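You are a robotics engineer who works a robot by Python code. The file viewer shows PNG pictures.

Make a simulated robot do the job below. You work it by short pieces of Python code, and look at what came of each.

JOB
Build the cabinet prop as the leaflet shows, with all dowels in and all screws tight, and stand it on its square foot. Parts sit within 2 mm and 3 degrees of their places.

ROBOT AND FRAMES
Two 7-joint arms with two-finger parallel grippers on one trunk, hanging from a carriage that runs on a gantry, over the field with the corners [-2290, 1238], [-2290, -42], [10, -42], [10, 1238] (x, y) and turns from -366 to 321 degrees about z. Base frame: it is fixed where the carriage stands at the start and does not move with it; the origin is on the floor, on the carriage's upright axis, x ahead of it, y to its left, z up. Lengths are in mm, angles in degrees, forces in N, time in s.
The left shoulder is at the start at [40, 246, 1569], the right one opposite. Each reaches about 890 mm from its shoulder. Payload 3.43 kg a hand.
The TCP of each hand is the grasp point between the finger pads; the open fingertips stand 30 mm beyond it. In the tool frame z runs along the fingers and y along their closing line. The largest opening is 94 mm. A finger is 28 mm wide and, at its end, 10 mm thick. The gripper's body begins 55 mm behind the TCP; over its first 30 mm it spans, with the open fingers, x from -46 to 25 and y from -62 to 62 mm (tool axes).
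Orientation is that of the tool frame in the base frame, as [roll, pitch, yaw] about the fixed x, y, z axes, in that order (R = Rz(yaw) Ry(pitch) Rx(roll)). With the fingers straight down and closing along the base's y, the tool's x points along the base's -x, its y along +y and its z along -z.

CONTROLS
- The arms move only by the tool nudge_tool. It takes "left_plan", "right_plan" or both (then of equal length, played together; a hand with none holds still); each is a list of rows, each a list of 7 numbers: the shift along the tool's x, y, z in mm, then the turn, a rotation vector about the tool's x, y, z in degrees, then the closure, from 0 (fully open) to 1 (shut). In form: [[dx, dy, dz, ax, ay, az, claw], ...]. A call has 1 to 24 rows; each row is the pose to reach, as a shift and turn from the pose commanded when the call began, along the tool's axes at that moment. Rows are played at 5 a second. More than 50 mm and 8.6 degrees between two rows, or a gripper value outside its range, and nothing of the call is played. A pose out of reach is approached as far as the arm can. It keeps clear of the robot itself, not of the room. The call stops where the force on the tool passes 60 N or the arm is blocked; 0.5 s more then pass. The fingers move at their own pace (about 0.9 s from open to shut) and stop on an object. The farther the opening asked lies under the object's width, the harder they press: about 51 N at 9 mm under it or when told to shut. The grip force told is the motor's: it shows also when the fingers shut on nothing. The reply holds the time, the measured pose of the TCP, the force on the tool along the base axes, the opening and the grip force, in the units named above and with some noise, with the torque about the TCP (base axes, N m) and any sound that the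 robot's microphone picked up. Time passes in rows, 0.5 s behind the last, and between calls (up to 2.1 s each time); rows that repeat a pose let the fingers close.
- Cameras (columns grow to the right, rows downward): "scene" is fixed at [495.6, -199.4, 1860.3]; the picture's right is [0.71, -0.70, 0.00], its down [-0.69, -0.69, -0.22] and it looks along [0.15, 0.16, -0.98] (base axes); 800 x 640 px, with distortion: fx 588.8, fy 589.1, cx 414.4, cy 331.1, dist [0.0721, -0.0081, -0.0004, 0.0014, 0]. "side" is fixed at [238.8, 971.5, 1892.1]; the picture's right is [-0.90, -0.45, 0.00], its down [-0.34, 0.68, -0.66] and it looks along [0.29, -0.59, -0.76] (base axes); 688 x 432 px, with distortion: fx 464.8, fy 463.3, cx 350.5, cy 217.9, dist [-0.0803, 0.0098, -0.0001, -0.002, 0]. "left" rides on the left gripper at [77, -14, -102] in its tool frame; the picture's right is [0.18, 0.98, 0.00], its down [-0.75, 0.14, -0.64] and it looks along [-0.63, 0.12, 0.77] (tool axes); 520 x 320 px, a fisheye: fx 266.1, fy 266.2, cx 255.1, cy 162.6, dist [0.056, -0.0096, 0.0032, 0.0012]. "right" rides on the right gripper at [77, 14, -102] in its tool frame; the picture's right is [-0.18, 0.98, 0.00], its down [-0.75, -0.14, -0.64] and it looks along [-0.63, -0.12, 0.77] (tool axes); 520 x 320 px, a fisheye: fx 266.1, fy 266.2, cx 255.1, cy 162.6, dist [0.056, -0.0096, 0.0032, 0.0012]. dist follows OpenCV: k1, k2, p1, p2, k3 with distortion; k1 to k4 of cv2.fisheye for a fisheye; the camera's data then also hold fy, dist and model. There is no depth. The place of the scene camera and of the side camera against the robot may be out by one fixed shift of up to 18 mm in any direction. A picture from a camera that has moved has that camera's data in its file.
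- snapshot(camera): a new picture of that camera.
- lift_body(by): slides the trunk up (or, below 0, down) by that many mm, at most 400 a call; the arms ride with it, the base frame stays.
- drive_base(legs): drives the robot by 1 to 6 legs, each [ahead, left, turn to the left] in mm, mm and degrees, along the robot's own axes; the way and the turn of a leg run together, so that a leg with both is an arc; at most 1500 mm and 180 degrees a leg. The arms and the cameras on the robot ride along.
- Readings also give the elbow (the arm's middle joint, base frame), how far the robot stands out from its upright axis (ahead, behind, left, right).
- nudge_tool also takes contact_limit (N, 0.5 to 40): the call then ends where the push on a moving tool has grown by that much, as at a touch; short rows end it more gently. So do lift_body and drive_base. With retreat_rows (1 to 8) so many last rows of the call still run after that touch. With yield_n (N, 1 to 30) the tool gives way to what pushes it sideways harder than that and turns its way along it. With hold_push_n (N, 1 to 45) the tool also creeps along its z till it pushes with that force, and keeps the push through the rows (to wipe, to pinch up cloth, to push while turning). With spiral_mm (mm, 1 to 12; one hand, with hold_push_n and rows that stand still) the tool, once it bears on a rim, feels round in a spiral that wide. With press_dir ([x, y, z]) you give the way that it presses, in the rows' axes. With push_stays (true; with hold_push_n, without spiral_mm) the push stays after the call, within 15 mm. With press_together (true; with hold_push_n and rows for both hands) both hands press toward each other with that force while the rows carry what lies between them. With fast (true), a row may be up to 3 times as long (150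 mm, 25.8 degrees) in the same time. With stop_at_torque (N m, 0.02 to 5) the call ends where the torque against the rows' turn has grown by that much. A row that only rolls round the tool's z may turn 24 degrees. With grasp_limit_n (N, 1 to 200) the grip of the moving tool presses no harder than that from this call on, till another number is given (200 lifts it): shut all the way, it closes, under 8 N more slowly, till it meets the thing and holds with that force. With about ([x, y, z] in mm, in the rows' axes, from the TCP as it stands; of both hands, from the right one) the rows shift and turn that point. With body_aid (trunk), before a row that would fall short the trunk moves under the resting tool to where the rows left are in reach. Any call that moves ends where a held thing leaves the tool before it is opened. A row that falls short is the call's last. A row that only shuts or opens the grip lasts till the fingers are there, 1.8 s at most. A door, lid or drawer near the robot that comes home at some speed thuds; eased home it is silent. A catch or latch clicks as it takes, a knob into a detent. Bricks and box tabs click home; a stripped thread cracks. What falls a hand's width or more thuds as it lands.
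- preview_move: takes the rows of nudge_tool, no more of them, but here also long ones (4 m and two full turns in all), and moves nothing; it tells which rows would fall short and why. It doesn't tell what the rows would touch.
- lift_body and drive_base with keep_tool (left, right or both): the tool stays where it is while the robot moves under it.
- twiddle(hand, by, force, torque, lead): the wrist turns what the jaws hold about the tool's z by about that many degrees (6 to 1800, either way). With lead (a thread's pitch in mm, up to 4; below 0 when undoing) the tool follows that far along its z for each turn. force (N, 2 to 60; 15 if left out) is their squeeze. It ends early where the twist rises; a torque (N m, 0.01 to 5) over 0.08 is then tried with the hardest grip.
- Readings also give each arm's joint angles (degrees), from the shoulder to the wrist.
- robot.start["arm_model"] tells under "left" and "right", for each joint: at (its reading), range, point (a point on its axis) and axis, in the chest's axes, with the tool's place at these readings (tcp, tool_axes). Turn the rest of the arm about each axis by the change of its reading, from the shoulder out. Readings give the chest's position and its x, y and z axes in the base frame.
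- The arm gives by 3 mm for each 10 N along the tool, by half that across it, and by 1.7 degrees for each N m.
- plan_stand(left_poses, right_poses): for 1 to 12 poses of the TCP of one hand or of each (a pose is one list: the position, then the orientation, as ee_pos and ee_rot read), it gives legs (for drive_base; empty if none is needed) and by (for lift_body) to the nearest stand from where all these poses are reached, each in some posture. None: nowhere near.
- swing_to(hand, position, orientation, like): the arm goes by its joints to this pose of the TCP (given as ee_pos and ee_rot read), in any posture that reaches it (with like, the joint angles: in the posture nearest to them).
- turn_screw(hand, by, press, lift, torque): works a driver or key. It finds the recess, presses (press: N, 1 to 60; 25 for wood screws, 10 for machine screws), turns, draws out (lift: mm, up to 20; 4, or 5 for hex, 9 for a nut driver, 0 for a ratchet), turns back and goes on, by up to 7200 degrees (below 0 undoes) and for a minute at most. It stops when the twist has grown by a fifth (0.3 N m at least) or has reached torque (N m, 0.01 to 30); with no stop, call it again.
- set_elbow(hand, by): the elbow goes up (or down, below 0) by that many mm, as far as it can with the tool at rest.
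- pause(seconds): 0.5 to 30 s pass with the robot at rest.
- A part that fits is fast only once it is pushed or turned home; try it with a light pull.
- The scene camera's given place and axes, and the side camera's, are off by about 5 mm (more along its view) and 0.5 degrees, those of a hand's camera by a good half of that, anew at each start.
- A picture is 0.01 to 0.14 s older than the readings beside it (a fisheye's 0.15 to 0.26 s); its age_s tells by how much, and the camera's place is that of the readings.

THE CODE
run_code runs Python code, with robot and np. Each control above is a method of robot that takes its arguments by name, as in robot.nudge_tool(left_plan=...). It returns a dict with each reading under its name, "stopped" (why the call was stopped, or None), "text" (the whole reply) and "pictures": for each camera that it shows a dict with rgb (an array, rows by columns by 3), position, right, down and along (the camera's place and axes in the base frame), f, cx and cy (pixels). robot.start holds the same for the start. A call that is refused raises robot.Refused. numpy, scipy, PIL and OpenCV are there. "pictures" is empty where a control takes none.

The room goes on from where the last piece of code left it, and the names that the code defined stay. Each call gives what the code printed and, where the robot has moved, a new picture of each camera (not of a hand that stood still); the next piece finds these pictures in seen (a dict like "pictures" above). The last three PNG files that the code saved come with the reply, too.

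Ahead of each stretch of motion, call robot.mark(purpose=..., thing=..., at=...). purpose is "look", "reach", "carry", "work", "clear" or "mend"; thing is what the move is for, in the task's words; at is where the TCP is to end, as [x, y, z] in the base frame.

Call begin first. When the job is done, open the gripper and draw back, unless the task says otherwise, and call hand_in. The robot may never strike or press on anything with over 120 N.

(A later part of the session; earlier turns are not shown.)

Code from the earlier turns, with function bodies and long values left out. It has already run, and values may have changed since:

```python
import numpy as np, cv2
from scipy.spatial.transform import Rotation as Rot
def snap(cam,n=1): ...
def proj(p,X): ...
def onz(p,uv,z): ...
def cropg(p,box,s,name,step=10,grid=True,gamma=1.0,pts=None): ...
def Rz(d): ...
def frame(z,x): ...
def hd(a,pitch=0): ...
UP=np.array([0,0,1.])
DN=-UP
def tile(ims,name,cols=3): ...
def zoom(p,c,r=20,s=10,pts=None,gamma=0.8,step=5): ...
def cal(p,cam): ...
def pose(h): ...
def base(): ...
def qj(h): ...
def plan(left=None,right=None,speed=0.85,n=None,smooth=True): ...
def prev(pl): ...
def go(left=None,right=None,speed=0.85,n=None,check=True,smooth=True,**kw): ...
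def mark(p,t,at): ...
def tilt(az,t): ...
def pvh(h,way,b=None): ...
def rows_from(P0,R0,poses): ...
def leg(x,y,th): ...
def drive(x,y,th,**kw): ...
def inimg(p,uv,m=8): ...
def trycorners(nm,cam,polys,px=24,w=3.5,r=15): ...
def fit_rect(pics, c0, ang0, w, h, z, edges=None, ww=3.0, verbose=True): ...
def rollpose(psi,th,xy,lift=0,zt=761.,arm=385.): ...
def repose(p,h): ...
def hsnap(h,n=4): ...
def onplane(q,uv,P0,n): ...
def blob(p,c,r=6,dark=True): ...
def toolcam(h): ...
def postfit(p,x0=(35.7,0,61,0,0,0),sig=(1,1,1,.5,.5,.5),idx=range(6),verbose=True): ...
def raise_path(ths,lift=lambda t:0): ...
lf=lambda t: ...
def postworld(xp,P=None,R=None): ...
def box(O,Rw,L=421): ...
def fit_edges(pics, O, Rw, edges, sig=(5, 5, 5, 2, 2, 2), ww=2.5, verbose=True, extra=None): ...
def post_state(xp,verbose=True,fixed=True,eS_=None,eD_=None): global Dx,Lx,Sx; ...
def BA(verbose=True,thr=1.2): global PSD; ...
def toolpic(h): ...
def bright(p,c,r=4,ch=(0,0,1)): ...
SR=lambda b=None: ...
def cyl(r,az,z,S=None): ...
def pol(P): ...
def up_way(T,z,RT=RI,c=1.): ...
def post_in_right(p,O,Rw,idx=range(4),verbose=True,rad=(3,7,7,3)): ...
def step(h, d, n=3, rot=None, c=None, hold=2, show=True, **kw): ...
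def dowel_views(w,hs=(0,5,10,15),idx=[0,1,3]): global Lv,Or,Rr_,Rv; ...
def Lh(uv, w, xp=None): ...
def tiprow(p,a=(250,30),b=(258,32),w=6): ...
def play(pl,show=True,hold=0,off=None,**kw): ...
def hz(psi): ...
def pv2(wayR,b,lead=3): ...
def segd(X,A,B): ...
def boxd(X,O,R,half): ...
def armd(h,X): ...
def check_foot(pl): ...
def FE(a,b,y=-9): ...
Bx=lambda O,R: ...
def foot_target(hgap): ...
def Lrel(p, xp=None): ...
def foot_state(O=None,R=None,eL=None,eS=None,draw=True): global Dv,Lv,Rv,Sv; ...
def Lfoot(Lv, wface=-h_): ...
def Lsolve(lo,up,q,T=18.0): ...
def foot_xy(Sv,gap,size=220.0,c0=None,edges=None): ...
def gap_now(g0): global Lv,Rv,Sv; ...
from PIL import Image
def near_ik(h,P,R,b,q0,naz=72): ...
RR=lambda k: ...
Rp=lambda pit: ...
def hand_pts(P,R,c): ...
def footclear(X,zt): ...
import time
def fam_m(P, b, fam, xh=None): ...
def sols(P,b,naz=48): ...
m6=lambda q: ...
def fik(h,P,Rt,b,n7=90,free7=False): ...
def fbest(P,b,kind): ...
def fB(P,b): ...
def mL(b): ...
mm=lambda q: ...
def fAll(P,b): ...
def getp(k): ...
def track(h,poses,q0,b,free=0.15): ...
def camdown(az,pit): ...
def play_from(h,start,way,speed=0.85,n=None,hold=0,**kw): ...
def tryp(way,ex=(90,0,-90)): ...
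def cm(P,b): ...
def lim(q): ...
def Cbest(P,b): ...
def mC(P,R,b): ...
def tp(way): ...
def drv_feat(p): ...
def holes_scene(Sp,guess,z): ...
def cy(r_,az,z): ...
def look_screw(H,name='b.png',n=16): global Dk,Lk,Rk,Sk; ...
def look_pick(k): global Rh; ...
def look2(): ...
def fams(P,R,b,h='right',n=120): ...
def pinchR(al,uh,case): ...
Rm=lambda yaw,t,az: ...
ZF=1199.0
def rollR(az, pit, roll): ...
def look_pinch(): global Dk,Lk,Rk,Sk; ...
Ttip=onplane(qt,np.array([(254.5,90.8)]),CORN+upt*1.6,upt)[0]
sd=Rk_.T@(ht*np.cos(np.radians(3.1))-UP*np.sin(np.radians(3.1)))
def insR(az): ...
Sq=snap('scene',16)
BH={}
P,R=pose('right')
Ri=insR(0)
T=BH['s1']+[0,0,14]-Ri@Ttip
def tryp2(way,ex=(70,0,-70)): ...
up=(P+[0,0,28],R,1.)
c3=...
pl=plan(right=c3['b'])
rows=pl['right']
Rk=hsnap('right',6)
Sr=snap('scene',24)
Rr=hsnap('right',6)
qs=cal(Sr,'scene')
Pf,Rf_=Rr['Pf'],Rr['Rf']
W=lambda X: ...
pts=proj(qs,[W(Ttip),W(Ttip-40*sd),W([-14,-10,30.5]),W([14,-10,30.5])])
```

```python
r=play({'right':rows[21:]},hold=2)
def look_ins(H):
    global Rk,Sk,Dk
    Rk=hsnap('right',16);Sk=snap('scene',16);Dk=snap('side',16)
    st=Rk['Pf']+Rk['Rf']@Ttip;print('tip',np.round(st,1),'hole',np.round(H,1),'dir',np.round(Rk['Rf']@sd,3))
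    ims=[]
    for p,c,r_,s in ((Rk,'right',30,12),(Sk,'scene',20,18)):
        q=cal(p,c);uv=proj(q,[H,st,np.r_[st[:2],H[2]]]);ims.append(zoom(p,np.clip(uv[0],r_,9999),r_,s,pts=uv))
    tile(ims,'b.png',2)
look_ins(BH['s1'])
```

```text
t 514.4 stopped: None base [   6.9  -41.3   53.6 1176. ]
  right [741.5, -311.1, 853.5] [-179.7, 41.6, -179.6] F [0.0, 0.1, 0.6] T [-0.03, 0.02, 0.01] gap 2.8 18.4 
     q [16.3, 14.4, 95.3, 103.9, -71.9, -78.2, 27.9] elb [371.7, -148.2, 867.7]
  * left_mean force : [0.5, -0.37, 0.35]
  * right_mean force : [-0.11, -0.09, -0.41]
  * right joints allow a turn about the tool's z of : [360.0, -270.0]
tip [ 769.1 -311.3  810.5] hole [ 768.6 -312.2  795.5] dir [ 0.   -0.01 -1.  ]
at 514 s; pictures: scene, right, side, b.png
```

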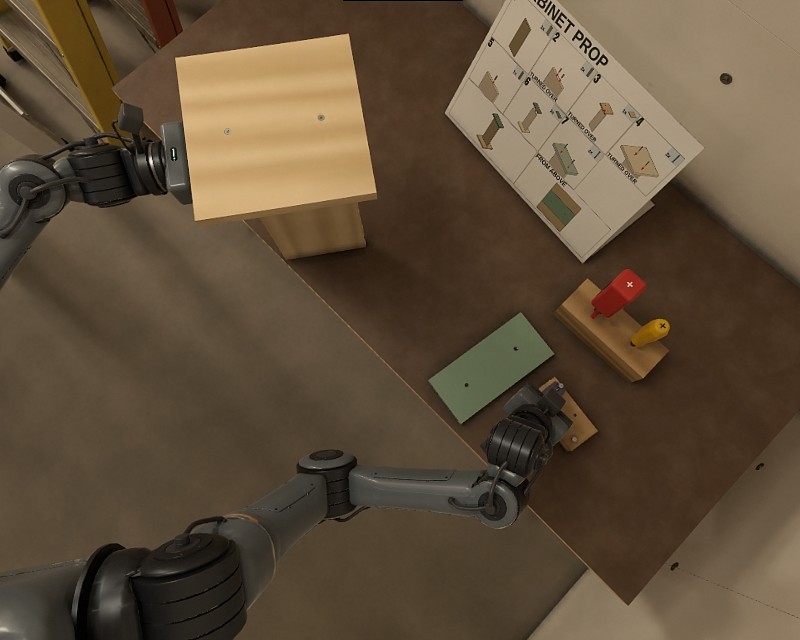

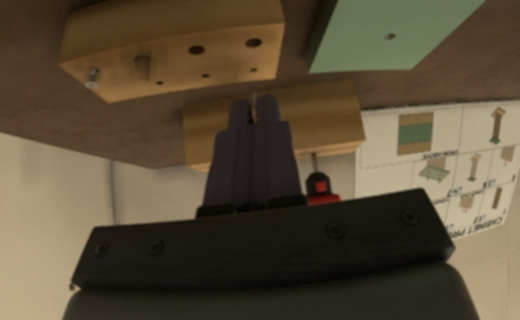

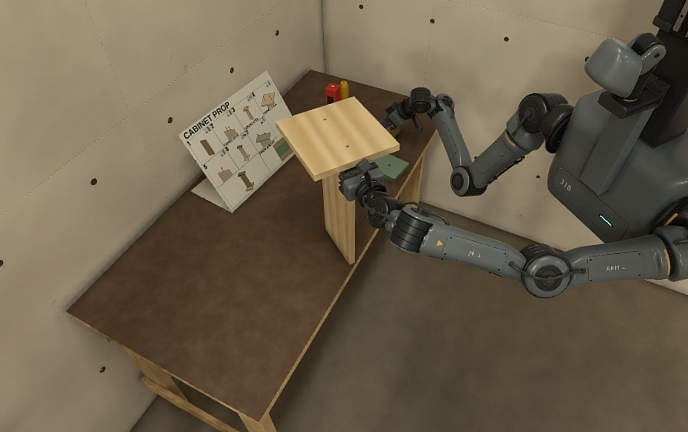

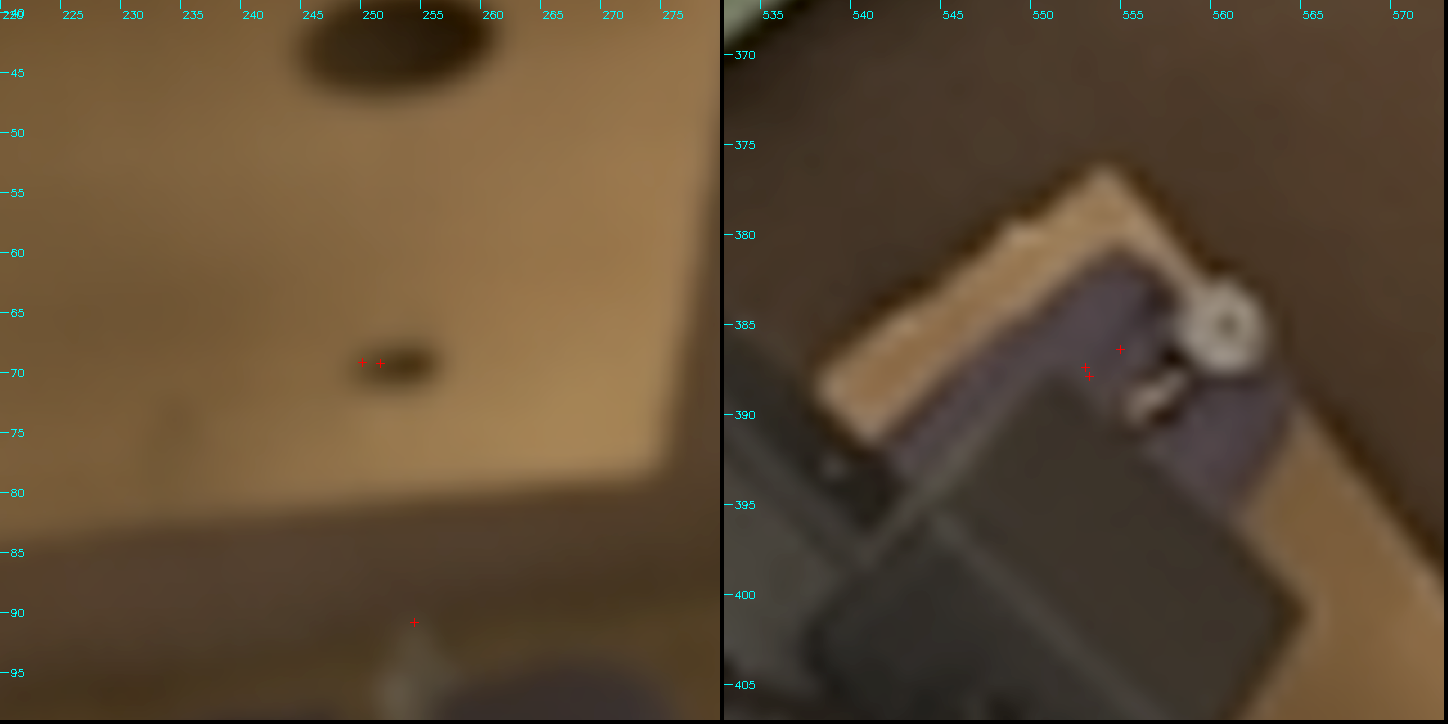

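```python
from scipy.optimize import least_squares
def dark(p,c,rx,ry):
    g=p['flt'].sum(2);x0,y0=int(round(c[0])),int(round(c[1]));w=g[y0-ry:y0+ry+1,x0-rx:x0+rx+1];bg=np.median(np.r_[w[0],w[-1],w[:,0],w[:,-1]]);d=bg-w
    m=np.clip((d/d.max()-0.3)/0.3,0,1);yy,xx=np.mgrid[y0-ry:y0+ry+1,x0-rx:x0+rx+1];return np.array([(m*xx).sum(),(m*yy).sum()])/m.sum()
qs=cal(Sq,'scene')
for k,c in (('d1',(540.2,397.5)),('d2',(550.9,410.9))): BH[k]=onz(qs,bright(Sq,c,r=5,ch=(-1,-1,0))[None],795.5)[0]
ey=(BH['s3']-BH['s1'])/2;ex=(BH['d1']+BH['d2']-BH['s1']-BH['s2'])/2;print(np.linalg.norm(ey),np.linalg.norm(ex),np.degrees(np.arctan2(ey[1],ey[0])),np.degrees(np.arctan2(ex[1],ex[0])))
def block_fit(p,wd=32.):
    q=cal(p,'right');names=['s1','s2','s3','d1','d2'];loc=np.array([[0,0,0],[0,-30,0],[0,-60,0],[-wd,0,0],[-wd,-30,0.]])
    uv0=proj(q,[BH[k] for k in names]);uv=np.array([dark(p,c+[2,0],8 if k[0]=='s' else 13,5 if k[0]=='s' else 8) for k,c in zip(names,uv0)])
    f=lambda x:(proj(q,loc@Rz(x[3]).T+x[:3])-uv).ravel()
    s=least_squares(f,np.r_[BH['s1'],-8.]);print('fit',np.round(s.x,2),'res',np.round(s.fun,2));return s.x[:3]
Hh=block_fit(Rk);st=Rk['Pf']+Rk['Rf']@Ttip;print('hand cam: hole-tip',Hh-st)
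hdz=st[2]+40;Xh=onz(cal(Sk,'scene'),np.array([(560.9,385.1)]),hdz)[0];print('scene: hole-head',BH['s1']-Xh)
```

```text
30.033899661076703 29.878875818028334 -98.57281111477373 170.7375051920393
fit [ 771.98 -311.17  794.95   -9.04] res [-0.57  1.08  0.16  0.7   0.54  0.28 -0.13 -0.6   0.04 -1.15]
hand cam: hole-tip [  2.92   0.14 -15.53]
scene: hole-head [  1.09   1.37 -54.97]
at 514 s; pictures: none, as the robot has not moved
```

```python
Hh=block_fit(Rk,30.);d=Hh-st;print('hand cam: hole-tip',d)
```

```text
fit [ 769.59 -310.53  795.66   -8.47] res [-0.    0.15  0.09  0.07  0.03 -0.04 -0.05  0.02 -0.06 -0.17]
hand cam: hole-tip [  0.53   0.78 -14.81]
at 514 s; pictures: none, as the robot has not moved
```

```python
r=step('right',[0.6,0.9,-12.8],n=4,hold=2)
look_ins(BH['s1']);st=Rk['Pf']+Rk['Rf']@Ttip
Image.fromarray(cropg(Rk,(170,30,290,110),10,None,step=5,gamma=0.7)).save('c.png')
try:
    Hh=block_fit(Rk,30.);print('hole-tip',Hh-st)
except Exception as e: print(e)
```

```text
t 515.7 stopped: None base [   6.9  -41.3   53.6 1176. ]
  right [743.0, -311.8, 840.7] [-179.7, 41.6, -179.6] F [-0.6, -0.2, 0.2] T [0.01, 0.0, 0.0] gap 2.8 18.4 
     q [11.8, 13.1, 92.4, 103.4, -66.3, -74.5, 27.1] elb [356.1, -164.0, 857.9]
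  * left_mean force : [-0.3, 0.22, -0.15]
  * right_mean force : [0.11, 0.15, 0.12]
  * right joints allow a turn about the tool's z of : [360.0, -270.0]
tip [ 770.3 -311.8  797.7] hole [ 768.6 -312.2  795.5] dir [ 0.   -0.01 -1.  ]
fit [ 771.03 -311.23  795.18   -8.92] res [ 0.34  0.54 -0.1  -0.1   0.02 -0.16 -0.3  -0.07  0.08 -0.16]
hole-tip [ 0.73  0.55 -2.47]
at 516 s; pictures: scene, right, side, b.png, c.png
```

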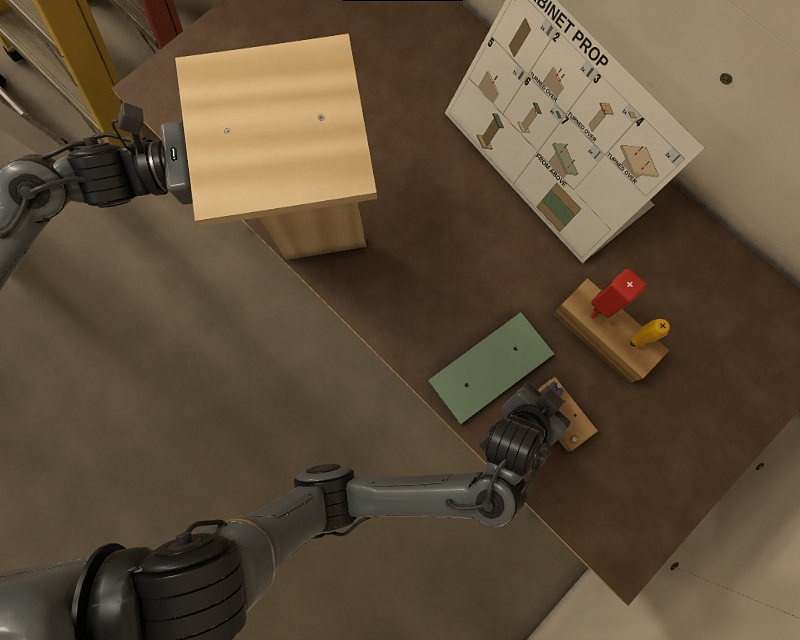

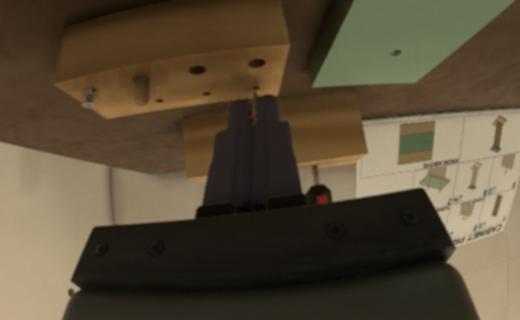

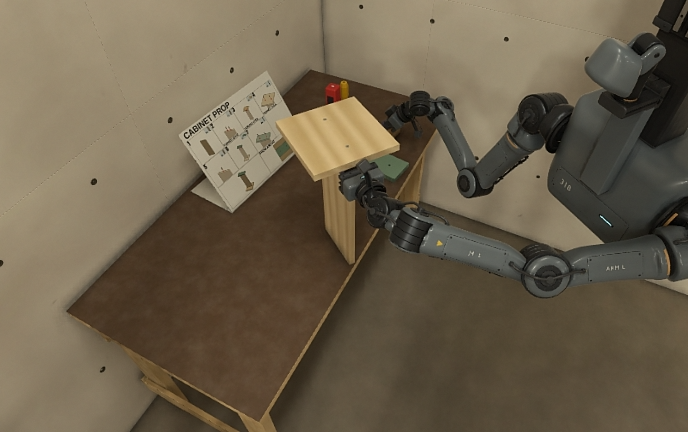

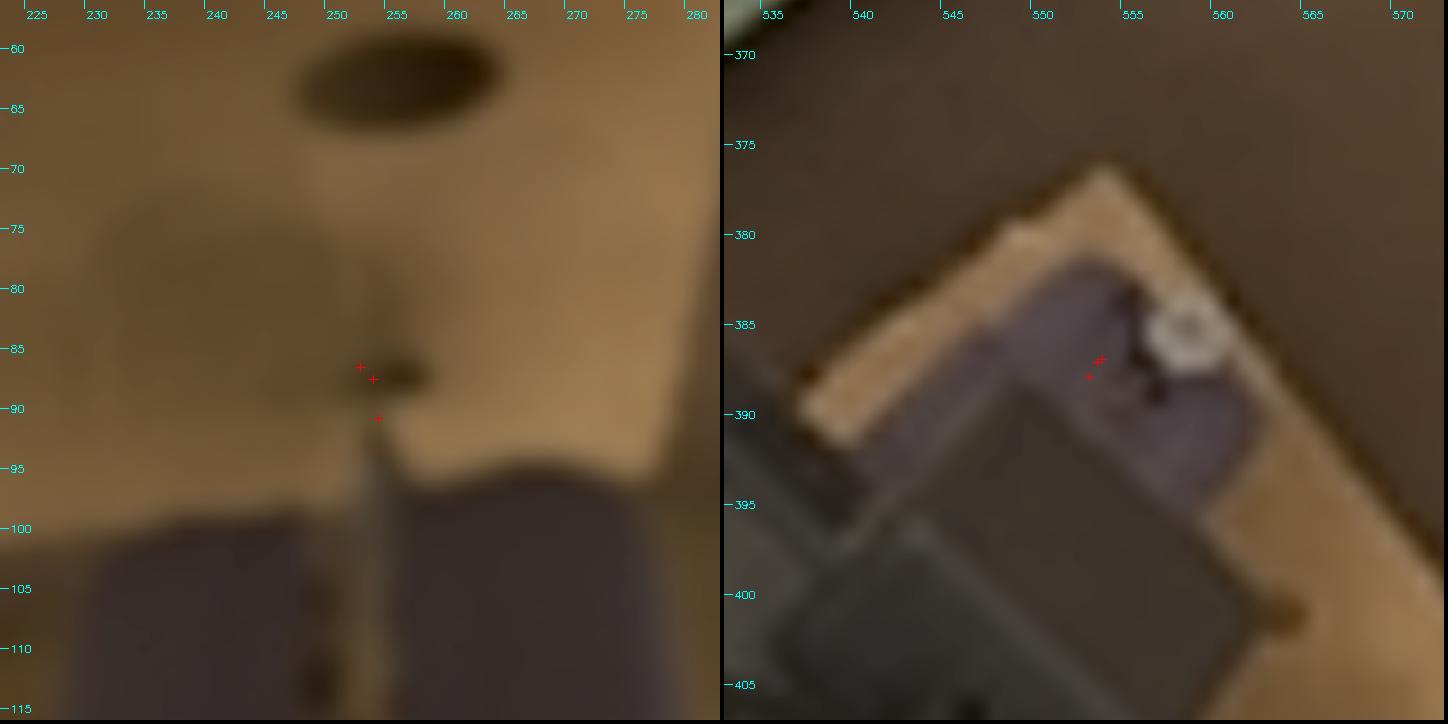

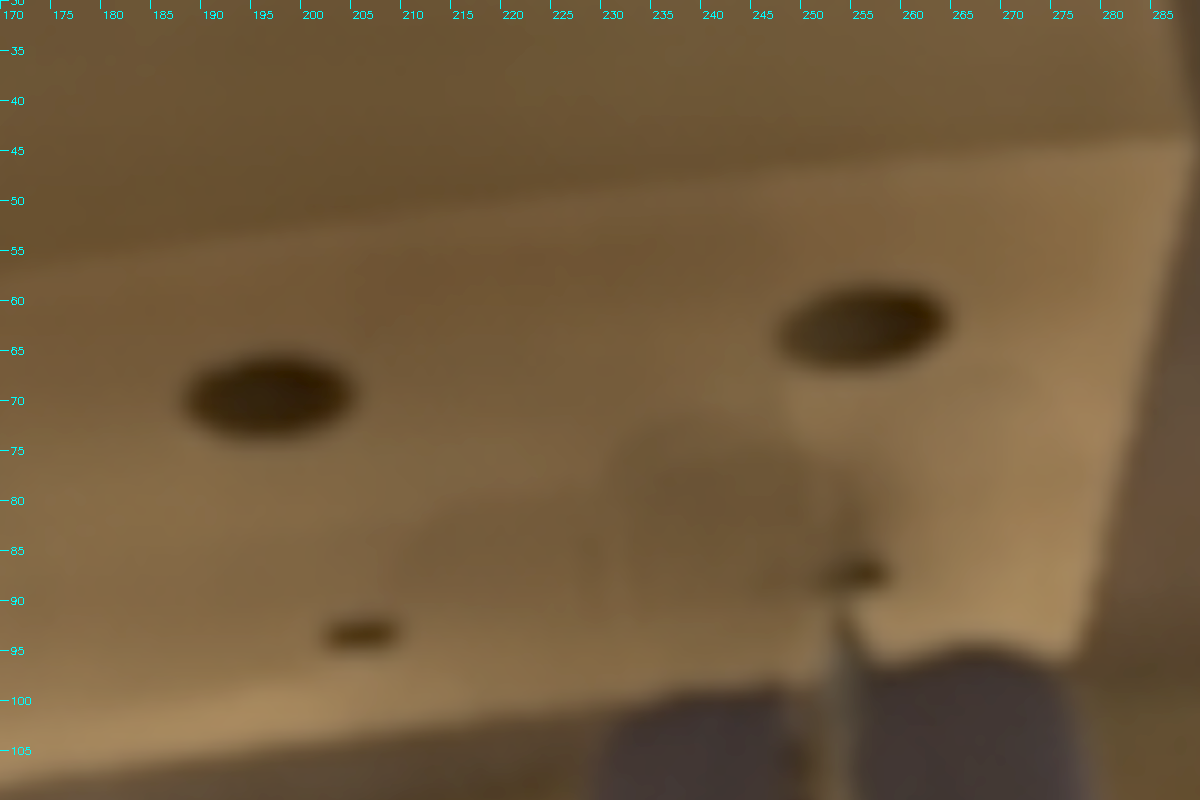

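```python
P,R=pose('right');d=np.array([0.5,0.7,0])
rows=[(P+d+[0,0,z],R,1.) for z in (-1,-2.2,-3.5,-5,-6.5,-8,-9.3)]
r=play({'right':rows},hold=1,contact_limit=2.5)
look_ins(BH['s1'])
Image.fromarray(cropg(Rk,(190,50,300,130),10,None,step=5,gamma=0.6)).save('c.png')
```

```text
t 517.5 stopped: None base [   6.9  -41.3   53.6 1176. ]
  right [742.8, -311.6, 831.0] [-179.7, 41.6, -179.6] F [0.1, 0.4, -0.2] T [0.04, 0.02, -0.01] gap 2.8 18.1 
     q [9.4, 12.3, 90.6, 103.0, -62.8, -72.4, 26.4] elb [343.6, -167.2, 855.1]
  * right joints allow a turn about the tool's z of : [360.0, -260.0]
tip [ 770.1 -311.6  788. ] hole [ 768.6 -312.2  795.5] dir [ 0.   -0.01 -1.  ]
at 518 s; pictures: scene, right, side, b.png, c.png
```

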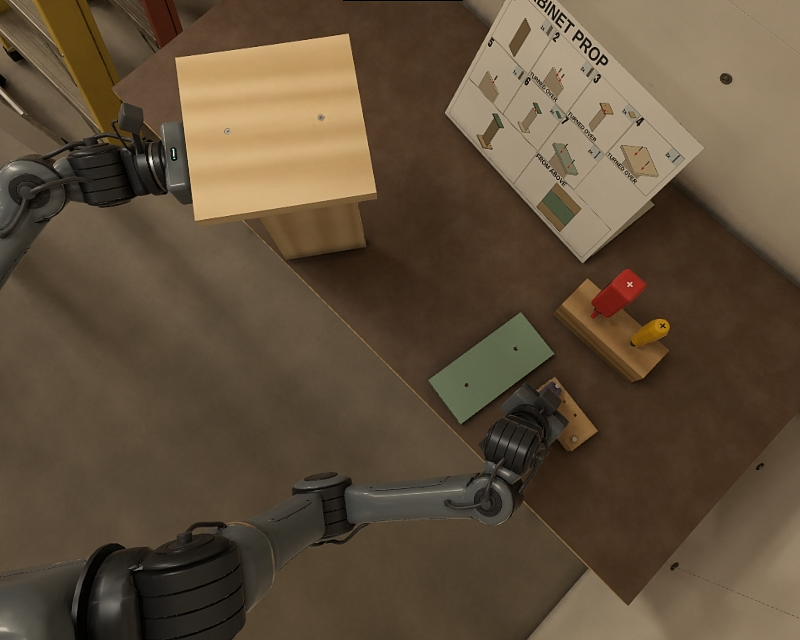

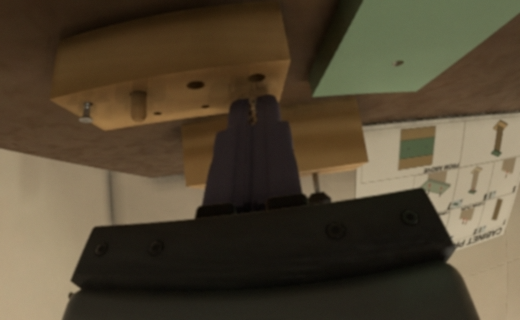

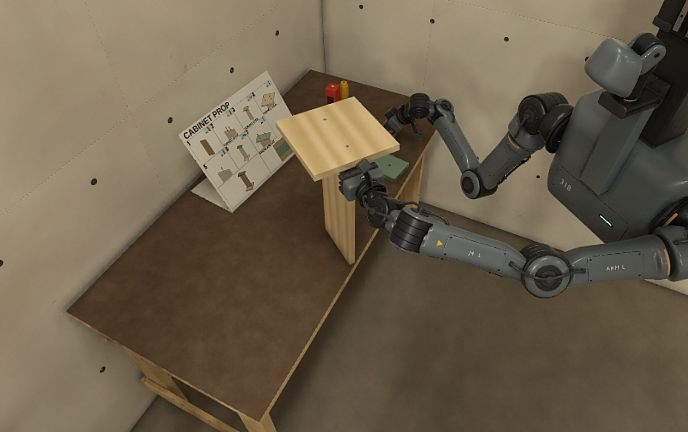

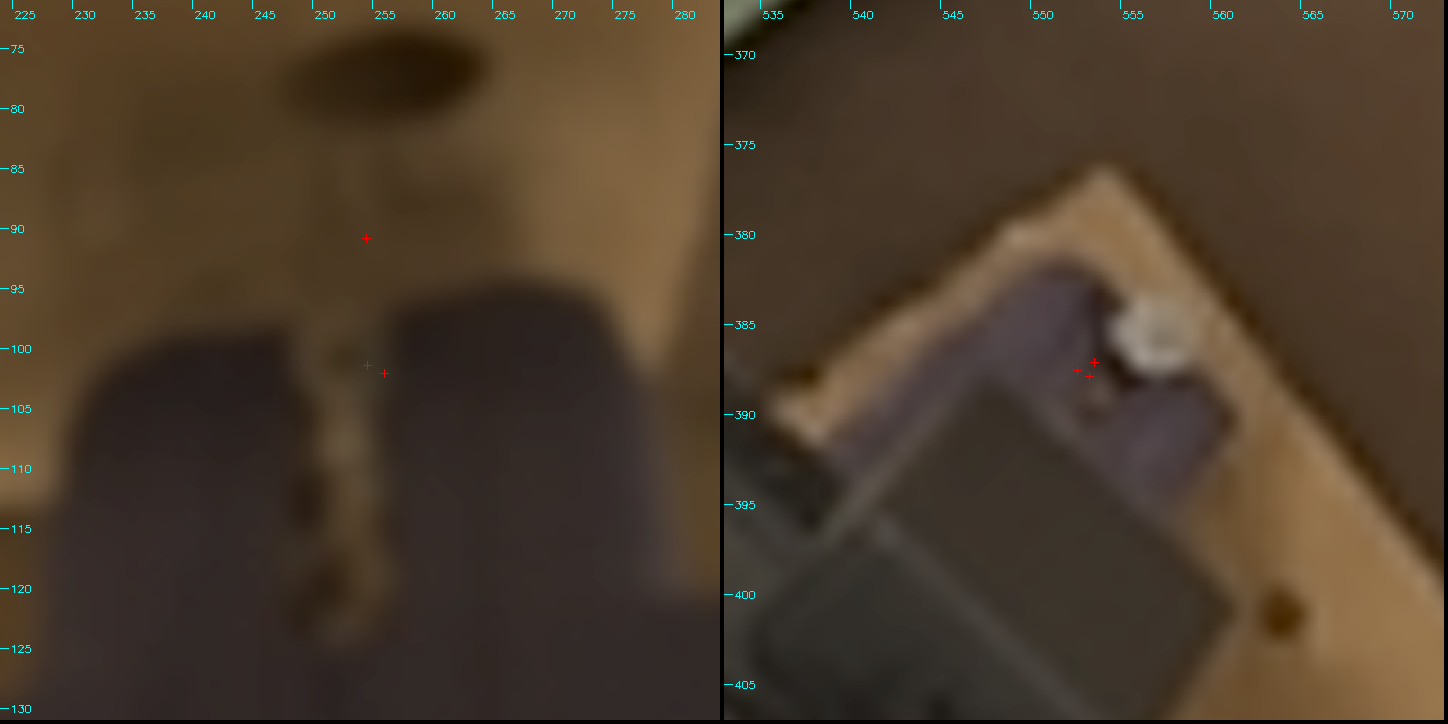

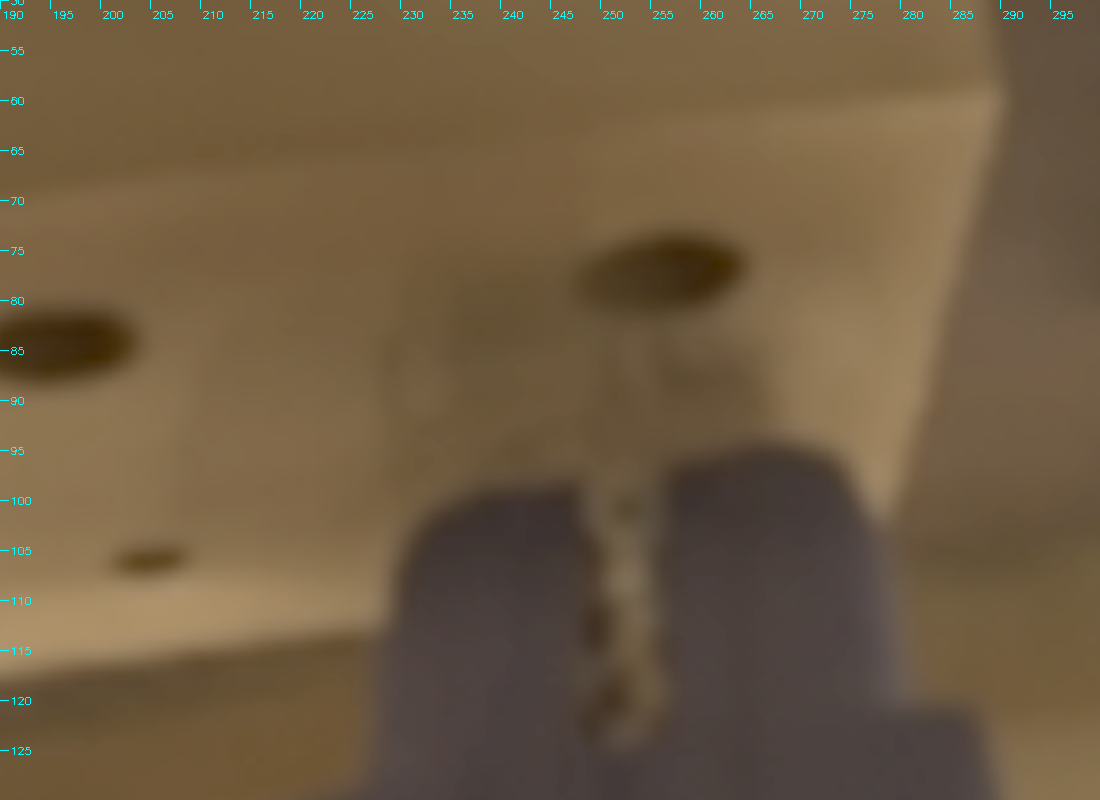

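```python
P,R=pose('right')
r=play({'right':[(P+[0,0,-1.2],R,1.),(P+[0,0,-2.3],R,1.),(P+[0,0,-2.3],R,1.),(P+[0,0,-2.3],R,0.78)]},hold=1)
look_ins(BH['s1'])
Image.fromarray(cropg(Rk,(190,60,320,160),8,None,step=5,gamma=0.6)).save('c.png')
```

```text
t 519.0 stopped: None base [   6.9  -41.3   53.6 1176. ]
  right [742.1, -311.3, 828.5] [-179.7, 41.6, -179.7] F [-0.5, -0.6, -0.4] T [0.0, 0.0, -0.02] gap 20.5 0.1 
     q [8.8, 12.1, 90.3, 102.9, -62.0, -71.9, 26.2] elb [341.9, -173.7, 855.8]
  * left_mean force : [-0.42, -0.05, -0.1]
  * right_mean force : [-0.04, -0.07, -0.09]
  * right joints allow a turn about the tool's z of : [360.0, -260.0]
tip [ 769.5 -311.   785.8] hole [ 768.6 -312.2  795.5] dir [ 0.   -0.01 -1.  ]
at 519 s; pictures: scene, right, side, b.png, c.png
```

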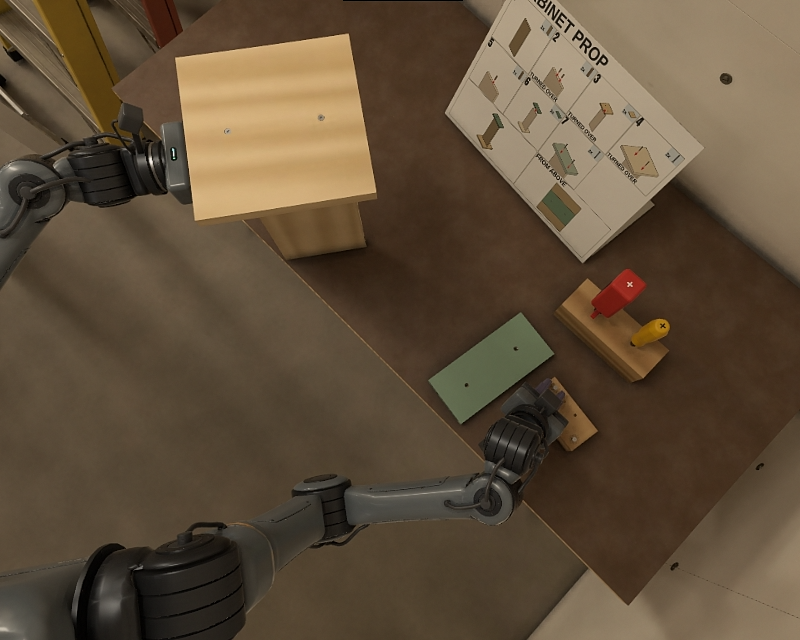

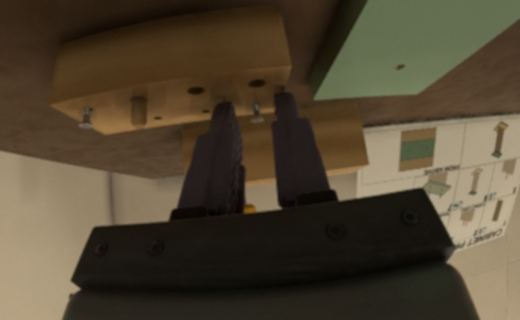

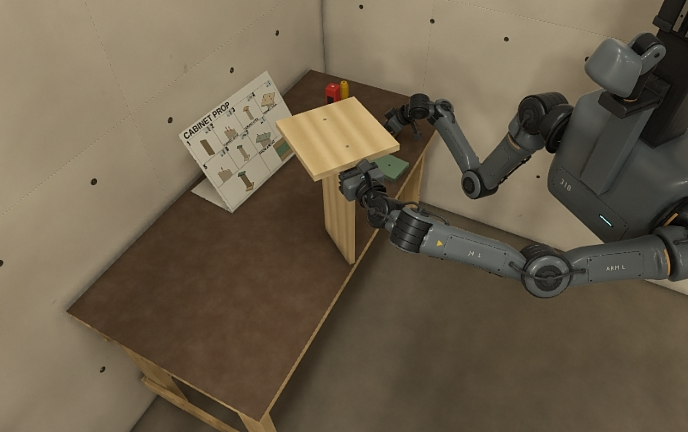

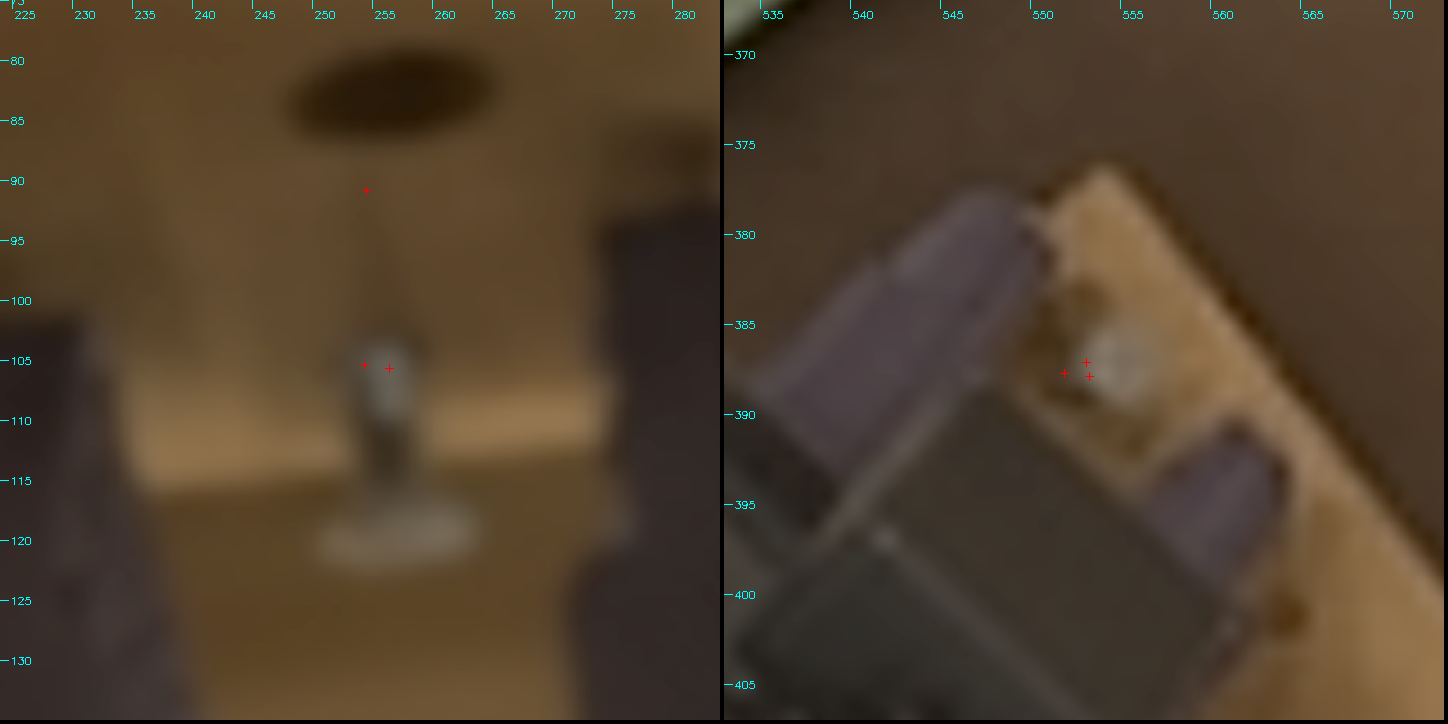

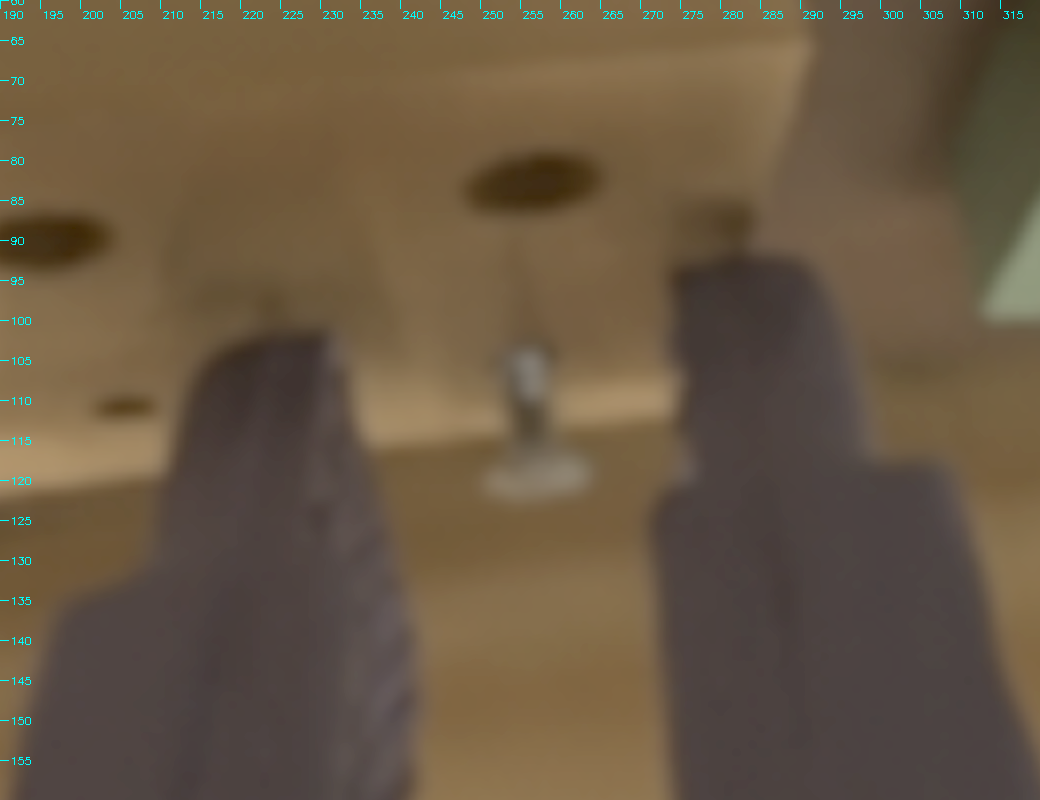

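```python
C0=np.array([664.3,187.8,0]);PH0=-35.1
def Lpose(c,phi,roll,z):
    R0=frame(hd(phi),UP);R=Rot.from_rotvec(np.radians(roll)*hd(phi)).as_matrix()@R0
    return np.r_[(np.array(c)[:2]-27*hd(phi)[:2]),z],R
def mLp(P,R,b):
    s=fik('left',P,R,b,60);return s[:,7].max() if len(s) else -1
def flipway(c,phi):
    c=np.r_[c[:2],0];o=[]
    for k,roll,z in ((0,0,1062),(0.1,-30,1080),(0.35,-70,1060),(0.65,-115,1010),(0.9,-155,960),(1,-180,915),(1,-180,896)):
        o.append(Lpose(C0+(c-C0)*k,PH0+(phi-PH0)*k,roll,z))
    return o
ZH=759.4+18+420+18
def Cm(P,b):
    s=fik('right',P,frame(DN,hd(b[2])),b,180,True);s=s[s[:,5]<0];return s[:,7].max() if len(s) else -1
res=[];t0=time.time()
for phi in (-35,-45,-55,-65):
  cx=588.3+110*(abs(np.cos(np.radians(phi)))+abs(np.sin(np.radians(phi))))+8
  for cy_ in (80,120,160):
    c=np.array([cx,cy_,0]);fw=flipway(c,phi)
    for th in (15,20,25,30):
      for y in (-38,0,40,80,120):
        sh=np.array([9,y,0])+Rz(th)@[40,-246.2,0];rr=[np.linalg.norm((c+s_*58*hd(phi)-sh)[:2]) for s_ in(-1,1)]
        if min(rr)<655 or max(rr)>697: continue
        l=[int(min(mLp(P,R,(9,y,th,z)) for P,R in (fw[0],fw[2],fw[4],fw[6]))) for z in (1100,1176)]
        sc_=[int(min(Cm(c+s_*58*hd(phi)+[0,0,ZH+zz],(9,y,th,1620)) for zz in (170,222))) for s_ in(-1,1)]
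        res.append((phi,round(cx),cy_,th,y,np.round(rr).astype(int).tolist(),l,sc_))
print(time.time()-t0)
for r_ in sorted(res,key=lambda r:-min(r[6][1]/1.5,*r[7]))[:24]: print(r_)
```

```text
2.0082380771636963
(-55, 750, 80, 15, 80, [664, 695], [24, -1], [9, 14])
(-55, 750, 80, 20, 40, [660, 685], [16, -1], [8, 14])
(-55, 750, 80, 25, -38, [678, 691], [-1, -1], [12, 14])
(-55, 750, 80, 25, 0, [658, 677], [-1, -1], [7, 13])
(-55, 750, 80, 30, -38, [656, 670], [-1, -1], [5, 12])
(-55, 750, 120, 15, 120, [664, 695], [24, -1], [9, 14])
(-55, 750, 120, 20, 80, [660, 685], [16, -1], [8, 14])
(-55, 750, 120, 25, 0, [679, 692], [-1, -1], [12, 14])
(-55, 750, 120, 25, 40, [658, 677], [-1, -1], [7, 13])
(-55, 750, 120, 30, -38, [679, 687], [-1, -1], [12, 14])
(-55, 750, 120, 30, 0, [657, 671], [-1, -1], [8, 10])
(-55, 750, 160, 20, 120, [660, 685], [16, -1], [8, 14])
(-55, 750, 160, 25, 40, [679, 692], [-1, -1], [12, 14])
(-55, 750, 160, 25, 80, [658, 677], [-1, -1], [7, 13])
(-55, 750, 160, 30, 0, [680, 688], [-1, -1], [12, 14])
(-55, 750, 160, 30, 40, [657, 671], [-1, -1], [8, 10])
(-65, 742, 80, 15, 40, [686, 690], [20, -1], [13, 14])
(-65, 742, 80, 15, 80, [668, 679], [15, -1], [11, 12])
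(-65, 742, 80, 20, 0, [684, 682], [-1, -1], [13, 13])
(-65, 742, 80, 20, 40, [664, 668], [-1, -1], [10, 11])
(-65, 742, 80, 25, -38, [682, 675], [-1, -1], [12, 11])
(-65, 742, 80, 25, 0, [662, 660], [-1, -1], [11, 8])
(-65, 742, 120, 15, 80, [686, 690], [20, -1], [13, 14])
(-65, 742, 120, 15, 120, [668, 679], [15, -1], [11, 12])
at 519 s; pictures: none, as the robot has not moved
```

```python
for phi,c in ((-35,(750,130)),(-45,(752,130)),(-55,(750,120)),(-20,(738,130)),(0,(708,130))):
    fw=flipway(np.array(c,float),phi);print(phi,c)
    for b in ((9,-38,25,1176),(9,-38,15,1176),(9,0,15,1176),(9,40,10,1176),(9,80,15,1176),(9,0,0,1176),(9,40,20,1176),(9,80,20,1100)):
        print('   ',b,[int(mLp(P,R,b)) for P,R in fw])
```

```text
-35 (750, 130)
    (9, -38, 25, 1176) [52, 50, 45, 38, 29, 22, 19]
    (9, -38, 15, 1176) [51, 52, 57, 54, 47, 41, 40]
    (9, 0, 15, 1176) [49, 50, 55, 51, 44, 38, 37]
    (9, 40, 10, 1176) [43, 45, 50, 54, 48, 43, 41]
    (9, 80, 15, 1176) [48, 49, 50, 43, 36, 30, 29]
    (9, 0, 0, 1176) [36, 37, 42, 50, 59, 62, 61]
    (9, 40, 20, 1176) [53, 51, 46, 39, 32, 26, 24]
    (9, 80, 20, 1100) [50, 48, 43, 37, 31, 27, 26]
-45 (752, 130)
    (9, -38, 25, 1176) [52, 50, 45, 36, 24, -1, -1]
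    (9, -38, 15, 1176) [51, 53, 59, 53, 44, 37, 35]
    (9, 0, 15, 1176) [49, 51, 57, 50, 42, 35, 33]
    (9, 40, 10, 1176) [43, 46, 52, 54, 47, 41, 39]
    (9, 80, 15, 1176) [48, 49, 50, 43, 34, 28, 26]
    (9, 0, 0, 1176) [36, 38, 44, 54, 65, 61, 60]
    (9, 40, 20, 1176) [53, 51, 46, 38, 29, 21, 18]
    (9, 80, 20, 1100) [50, 48, 43, 37, 30, 25, 23]
-55 (750, 120)
    (9, -38, 25, 1176) [52, 50, 44, 32, -1, -1, -1]
    (9, -38, 15, 1176) [51, 53, 60, 51, 40, 21, -1]
    (9, 0, 15, 1176) [49, 51, 57, 48, 37, 25, 13]
    (9, 40, 10, 1176) [43, 46, 54, 53, 44, 36, 34]
    (9, 80, 15, 1176) [48, 50, 49, 41, 31, 21, 16]
    (9, 0, 0, 1176) [36, 38, 46, 58, 64, 58, 55]
    (9, 40, 20, 1176) [53, 51, 46, 36, 24, -1, -1]
    (9, 80, 20, 1100) [50, 48, 43, 35, 26, 18, 15]
-20 (738, 130)
    (9, -38, 25, 1176) [52, 51, 47, 40, 33, 28, 26]
    (9, -38, 15, 1176) [51, 51, 53, 55, 48, 43, 42]
    (9, 0, 15, 1176) [49, 49, 52, 51, 44, 40, 38]
    (9, 40, 10, 1176) [43, 44, 47, 54, 47, 42, 41]
    (9, 80, 15, 1176) [48, 48, 49, 42, 35, 30, 29]
    (9, 0, 0, 1176) [36, 36, 38, 44, 52, 58, 58]
    (9, 40, 20, 1176) [53, 51, 47, 40, 33, 28, 26]
    (9, 80, 20, 1100) [50, 48, 43, 37, 31, 27, 26]
0 (708, 130)
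    (9, -38, 25, 1176) [52, 51, 48, 41, 32, 27, 25]
    (9, -38, 15, 1176) [51, 49, 47, 50, 45, 40, 39]
    (9, 0, 15, 1176) [49, 47, 46, 50, 40, 35, 34]
    (9, 40, 10, 1176) [43, 42, 42, 48, 40, 35, 34]
    (9, 80, 15, 1176) [48, 46, 48, 39, 29, 23, 22]
    (9, 0, 0, 1176) [36, 34, 33, 38, 45, 41, 41]
    (9, 40, 20, 1176) [53, 51, 47, 38, 29, 23, 22]
    (9, 80, 20, 1100) [50, 48, 43, 35, 26, 21, 20]
at 519 s; pictures: none, as the robot has not moved
```

```python
def mR(P,R,b):
    s=fik('right',P,R,b,60);return s[:,7].max() if len(s) else -1
res=[];t0=time.time()
for phi in (-45,-50,-55,-60,-65):
  cx=588.3+110*(abs(np.cos(np.radians(phi)))+abs(np.sin(np.radians(phi))))+8
  cy_=110;c=np.array([cx,cy_,0]);fw=flipway(c,phi)
  for th in (5,10,12.5,15,17.5,20):
      for y in range(0,240,15):
        sh=np.array([9,y,0])+Rz(th)@[40,-246.2,0];rr=[np.linalg.norm((c+s_*58*hd(phi)-sh)[:2]) for s_ in(-1,1)]
        if min(rr)<660 or max(rr)>695: continue
        l=[int(min(mLp(P,R,(9,y,th,z)) for P,R in (fw[0],fw[2],fw[4],fw[6]))) for z in (1130,1176)]
        sc_=[int(min(Cm(c+s_*58*hd(phi)+[0,0,ZH+zz],(9,y,th,1620)) for zz in (170,222))) for s_ in(-1,1)]
        hp=c+Rz(phi)@[-81.7,-21.7,0]+[0,0,ZH-5]
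        hm=[int(mR(hp,hz(phi+45),(9,y,th,z))) for z in (1180,1400)]
        pk=[int(mR([548,-210,768],hz(36.4),(9,y,th,z))) for z in (1100,1250,1400)]
        s4=[int(Cm([725,-396,977],(9,y,th,z))) for z in (1350,1420)];d3=[int(Cm([730,-366,831],(9,y,th,z))) for z in (1200,1280)]
        res.append((phi,round(cx),th,y,np.round(rr).astype(int).tolist(),l,sc_,hm,pk,s4,d3))
print(time.time()-t0)
for r_ in sorted(res,key=lambda r:-min(r[5][1]/1.5,*r[6]))[:20]: print(r_)
```

```text
3.8500139713287354
(-50, 751, 20, 60, [661, 695], [17, -1], [10, 14], [18, 19], [36, 46, -1], [26, 30], [25, 31])
(-55, 750, 15, 120, [660, 693], [19, -1], [9, 14], [18, 18], [40, 50, -1], [11, -1], [26, -1])
(-55, 750, 17.5, 75, [669, 694], [18, -1], [10, 14], [15, 17], [38, 49, -1], [26, 17], [26, 23])
(-55, 750, 17.5, 90, [662, 690], [16, -1], [10, 14], [16, 17], [39, 48, -1], [26, -1], [26, 14])
(-55, 750, 20, 45, [672, 693], [8, -1], [11, 14], [14, 15], [34, 47, 15], [25, 30], [23, 31])
(-55, 750, 20, 60, [665, 688], [-1, -1], [9, 13], [14, 15], [36, 46, -1], [26, 30], [25, 31])
(-60, 747, 10, 180, [663, 694], [20, -1], [9, 15], [18, 18], [43, 59, -1], [-1, -1], [-1, -1])
(-60, 747, 12.5, 135, [668, 692], [20, -1], [9, 14], [15, 16], [40, 55, -1], [-1, -1], [-1, -1])
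(-60, 747, 12.5, 150, [662, 689], [18, -1], [8, 14], [15, 16], [40, 54, -1], [-1, -1], [-1, -1])
(-60, 747, 15, 90, [675, 693], [19, -1], [11, 14], [13, 15], [40, 52, -1], [26, -1], [26, -1])
(-60, 747, 15, 105, [669, 689], [17, -1], [11, 13], [13, 15], [41, 51, -1], [23, -1], [26, -1])
(-60, 747, 15, 120, [663, 685], [14, -1], [11, 13], [13, 14], [40, 50, -1], [11, -1], [26, -1])
(-60, 747, 17.5, 60, [678, 691], [-1, -1], [13, 14], [11, 14], [36, 49, -1], [26, 25], [26, 28])
(-60, 747, 17.5, 75, [671, 687], [-1, -1], [10, 14], [11, 13], [38, 49, -1], [26, 17], [26, 23])
(-60, 747, 17.5, 90, [664, 682], [-1, -1], [10, 13], [11, 13], [39, 48, -1], [26, -1], [26, 14])
(-60, 747, 20, 30, [682, 691], [-1, -1], [13, 14], [10, 13], [34, 45, 21], [24, 31], [21, 31])
(-60, 747, 20, 45, [675, 685], [-1, -1], [12, 13], [10, 12], [34, 47, 15], [25, 30], [23, 31])
(-60, 747, 20, 60, [667, 680], [-1, -1], [10, 13], [10, 12], [36, 46, -1], [26, 30], [25, 31])
(-60, 747, 20, 75, [660, 676], [-1, -1], [9, 13], [10, 12], [37, 44, -1], [26, 26], [26, 30])
(-65, 742, 10, 135, [680, 694], [23, -1], [13, 14], [12, 14], [46, 59, -1], [-1, -1], [-1, -1])
at 519 s; pictures: none, as the robot has not moved
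```

```python
P,R=pose('right')
Thov=np.array([722,-362,900.])
mark('clear','screw',Thov)
r=go(right=[(P+[-8,0,30],R,0.78),(Thov,tilt(-8,36),0.78)],n=6,grasp_limit_n=200)
mark('reach','post',[648,203,1062])
r=drive(9,75,17.5,keep_tool='both');print(r['text'][-100:])
```

```text
t 520.7 stopped: None base [   6.9  -41.3   53.6 1176.6]
  right [722.7, -361.4, 900.8] [179.7, 35.9, 171.9] F [0.6, 0.7, 0.9] T [-0.01, 0.01, -0.03] gap 20.5 0.1 
     q [31.7, 20.1, 102.8, 107.1, -66.3, -98.7, 13.3] elb [439.8, -114.1, 911.5]
  * right joints allow a turn about the tool's z of : [250.0, -190.0]
t 526.3 stopped: None base [  11.4   77.3   17.4 1176.4]
  left [625.8, 215.5, 1142.9] [-11.4, -89.5, 156.3] F [-2.5, 2.0, 1.8] T [0.23, 0.26, 0.03] gap 22.4 51.0 
     q [44.5, 11.5, -27.8, 98.3, -36.7, -21.4, -131.4] elb [202.8, 452.5, 956.6]
  right [720.5, -364.0, 901.2] [-180.0, 35.9, 171.6] F [-0.4, -0.7, 0.0] T [-0.03, -0.01, -0.01] gap 20.5 0.0 
     q [29.7, 20.3, 46.0, 83.7, -53.2, -82.5, 29.4] elb [327.2, -224.1, 916.4]
78.0, 1176.4]
chest axes: [[0.9542, 0.2991, 0.0], [-0.2991, 0.9542, 0.0004], [0.0001, -0.0004, 1.0]]
at 526 s; pictures: scene, right, left, side
```

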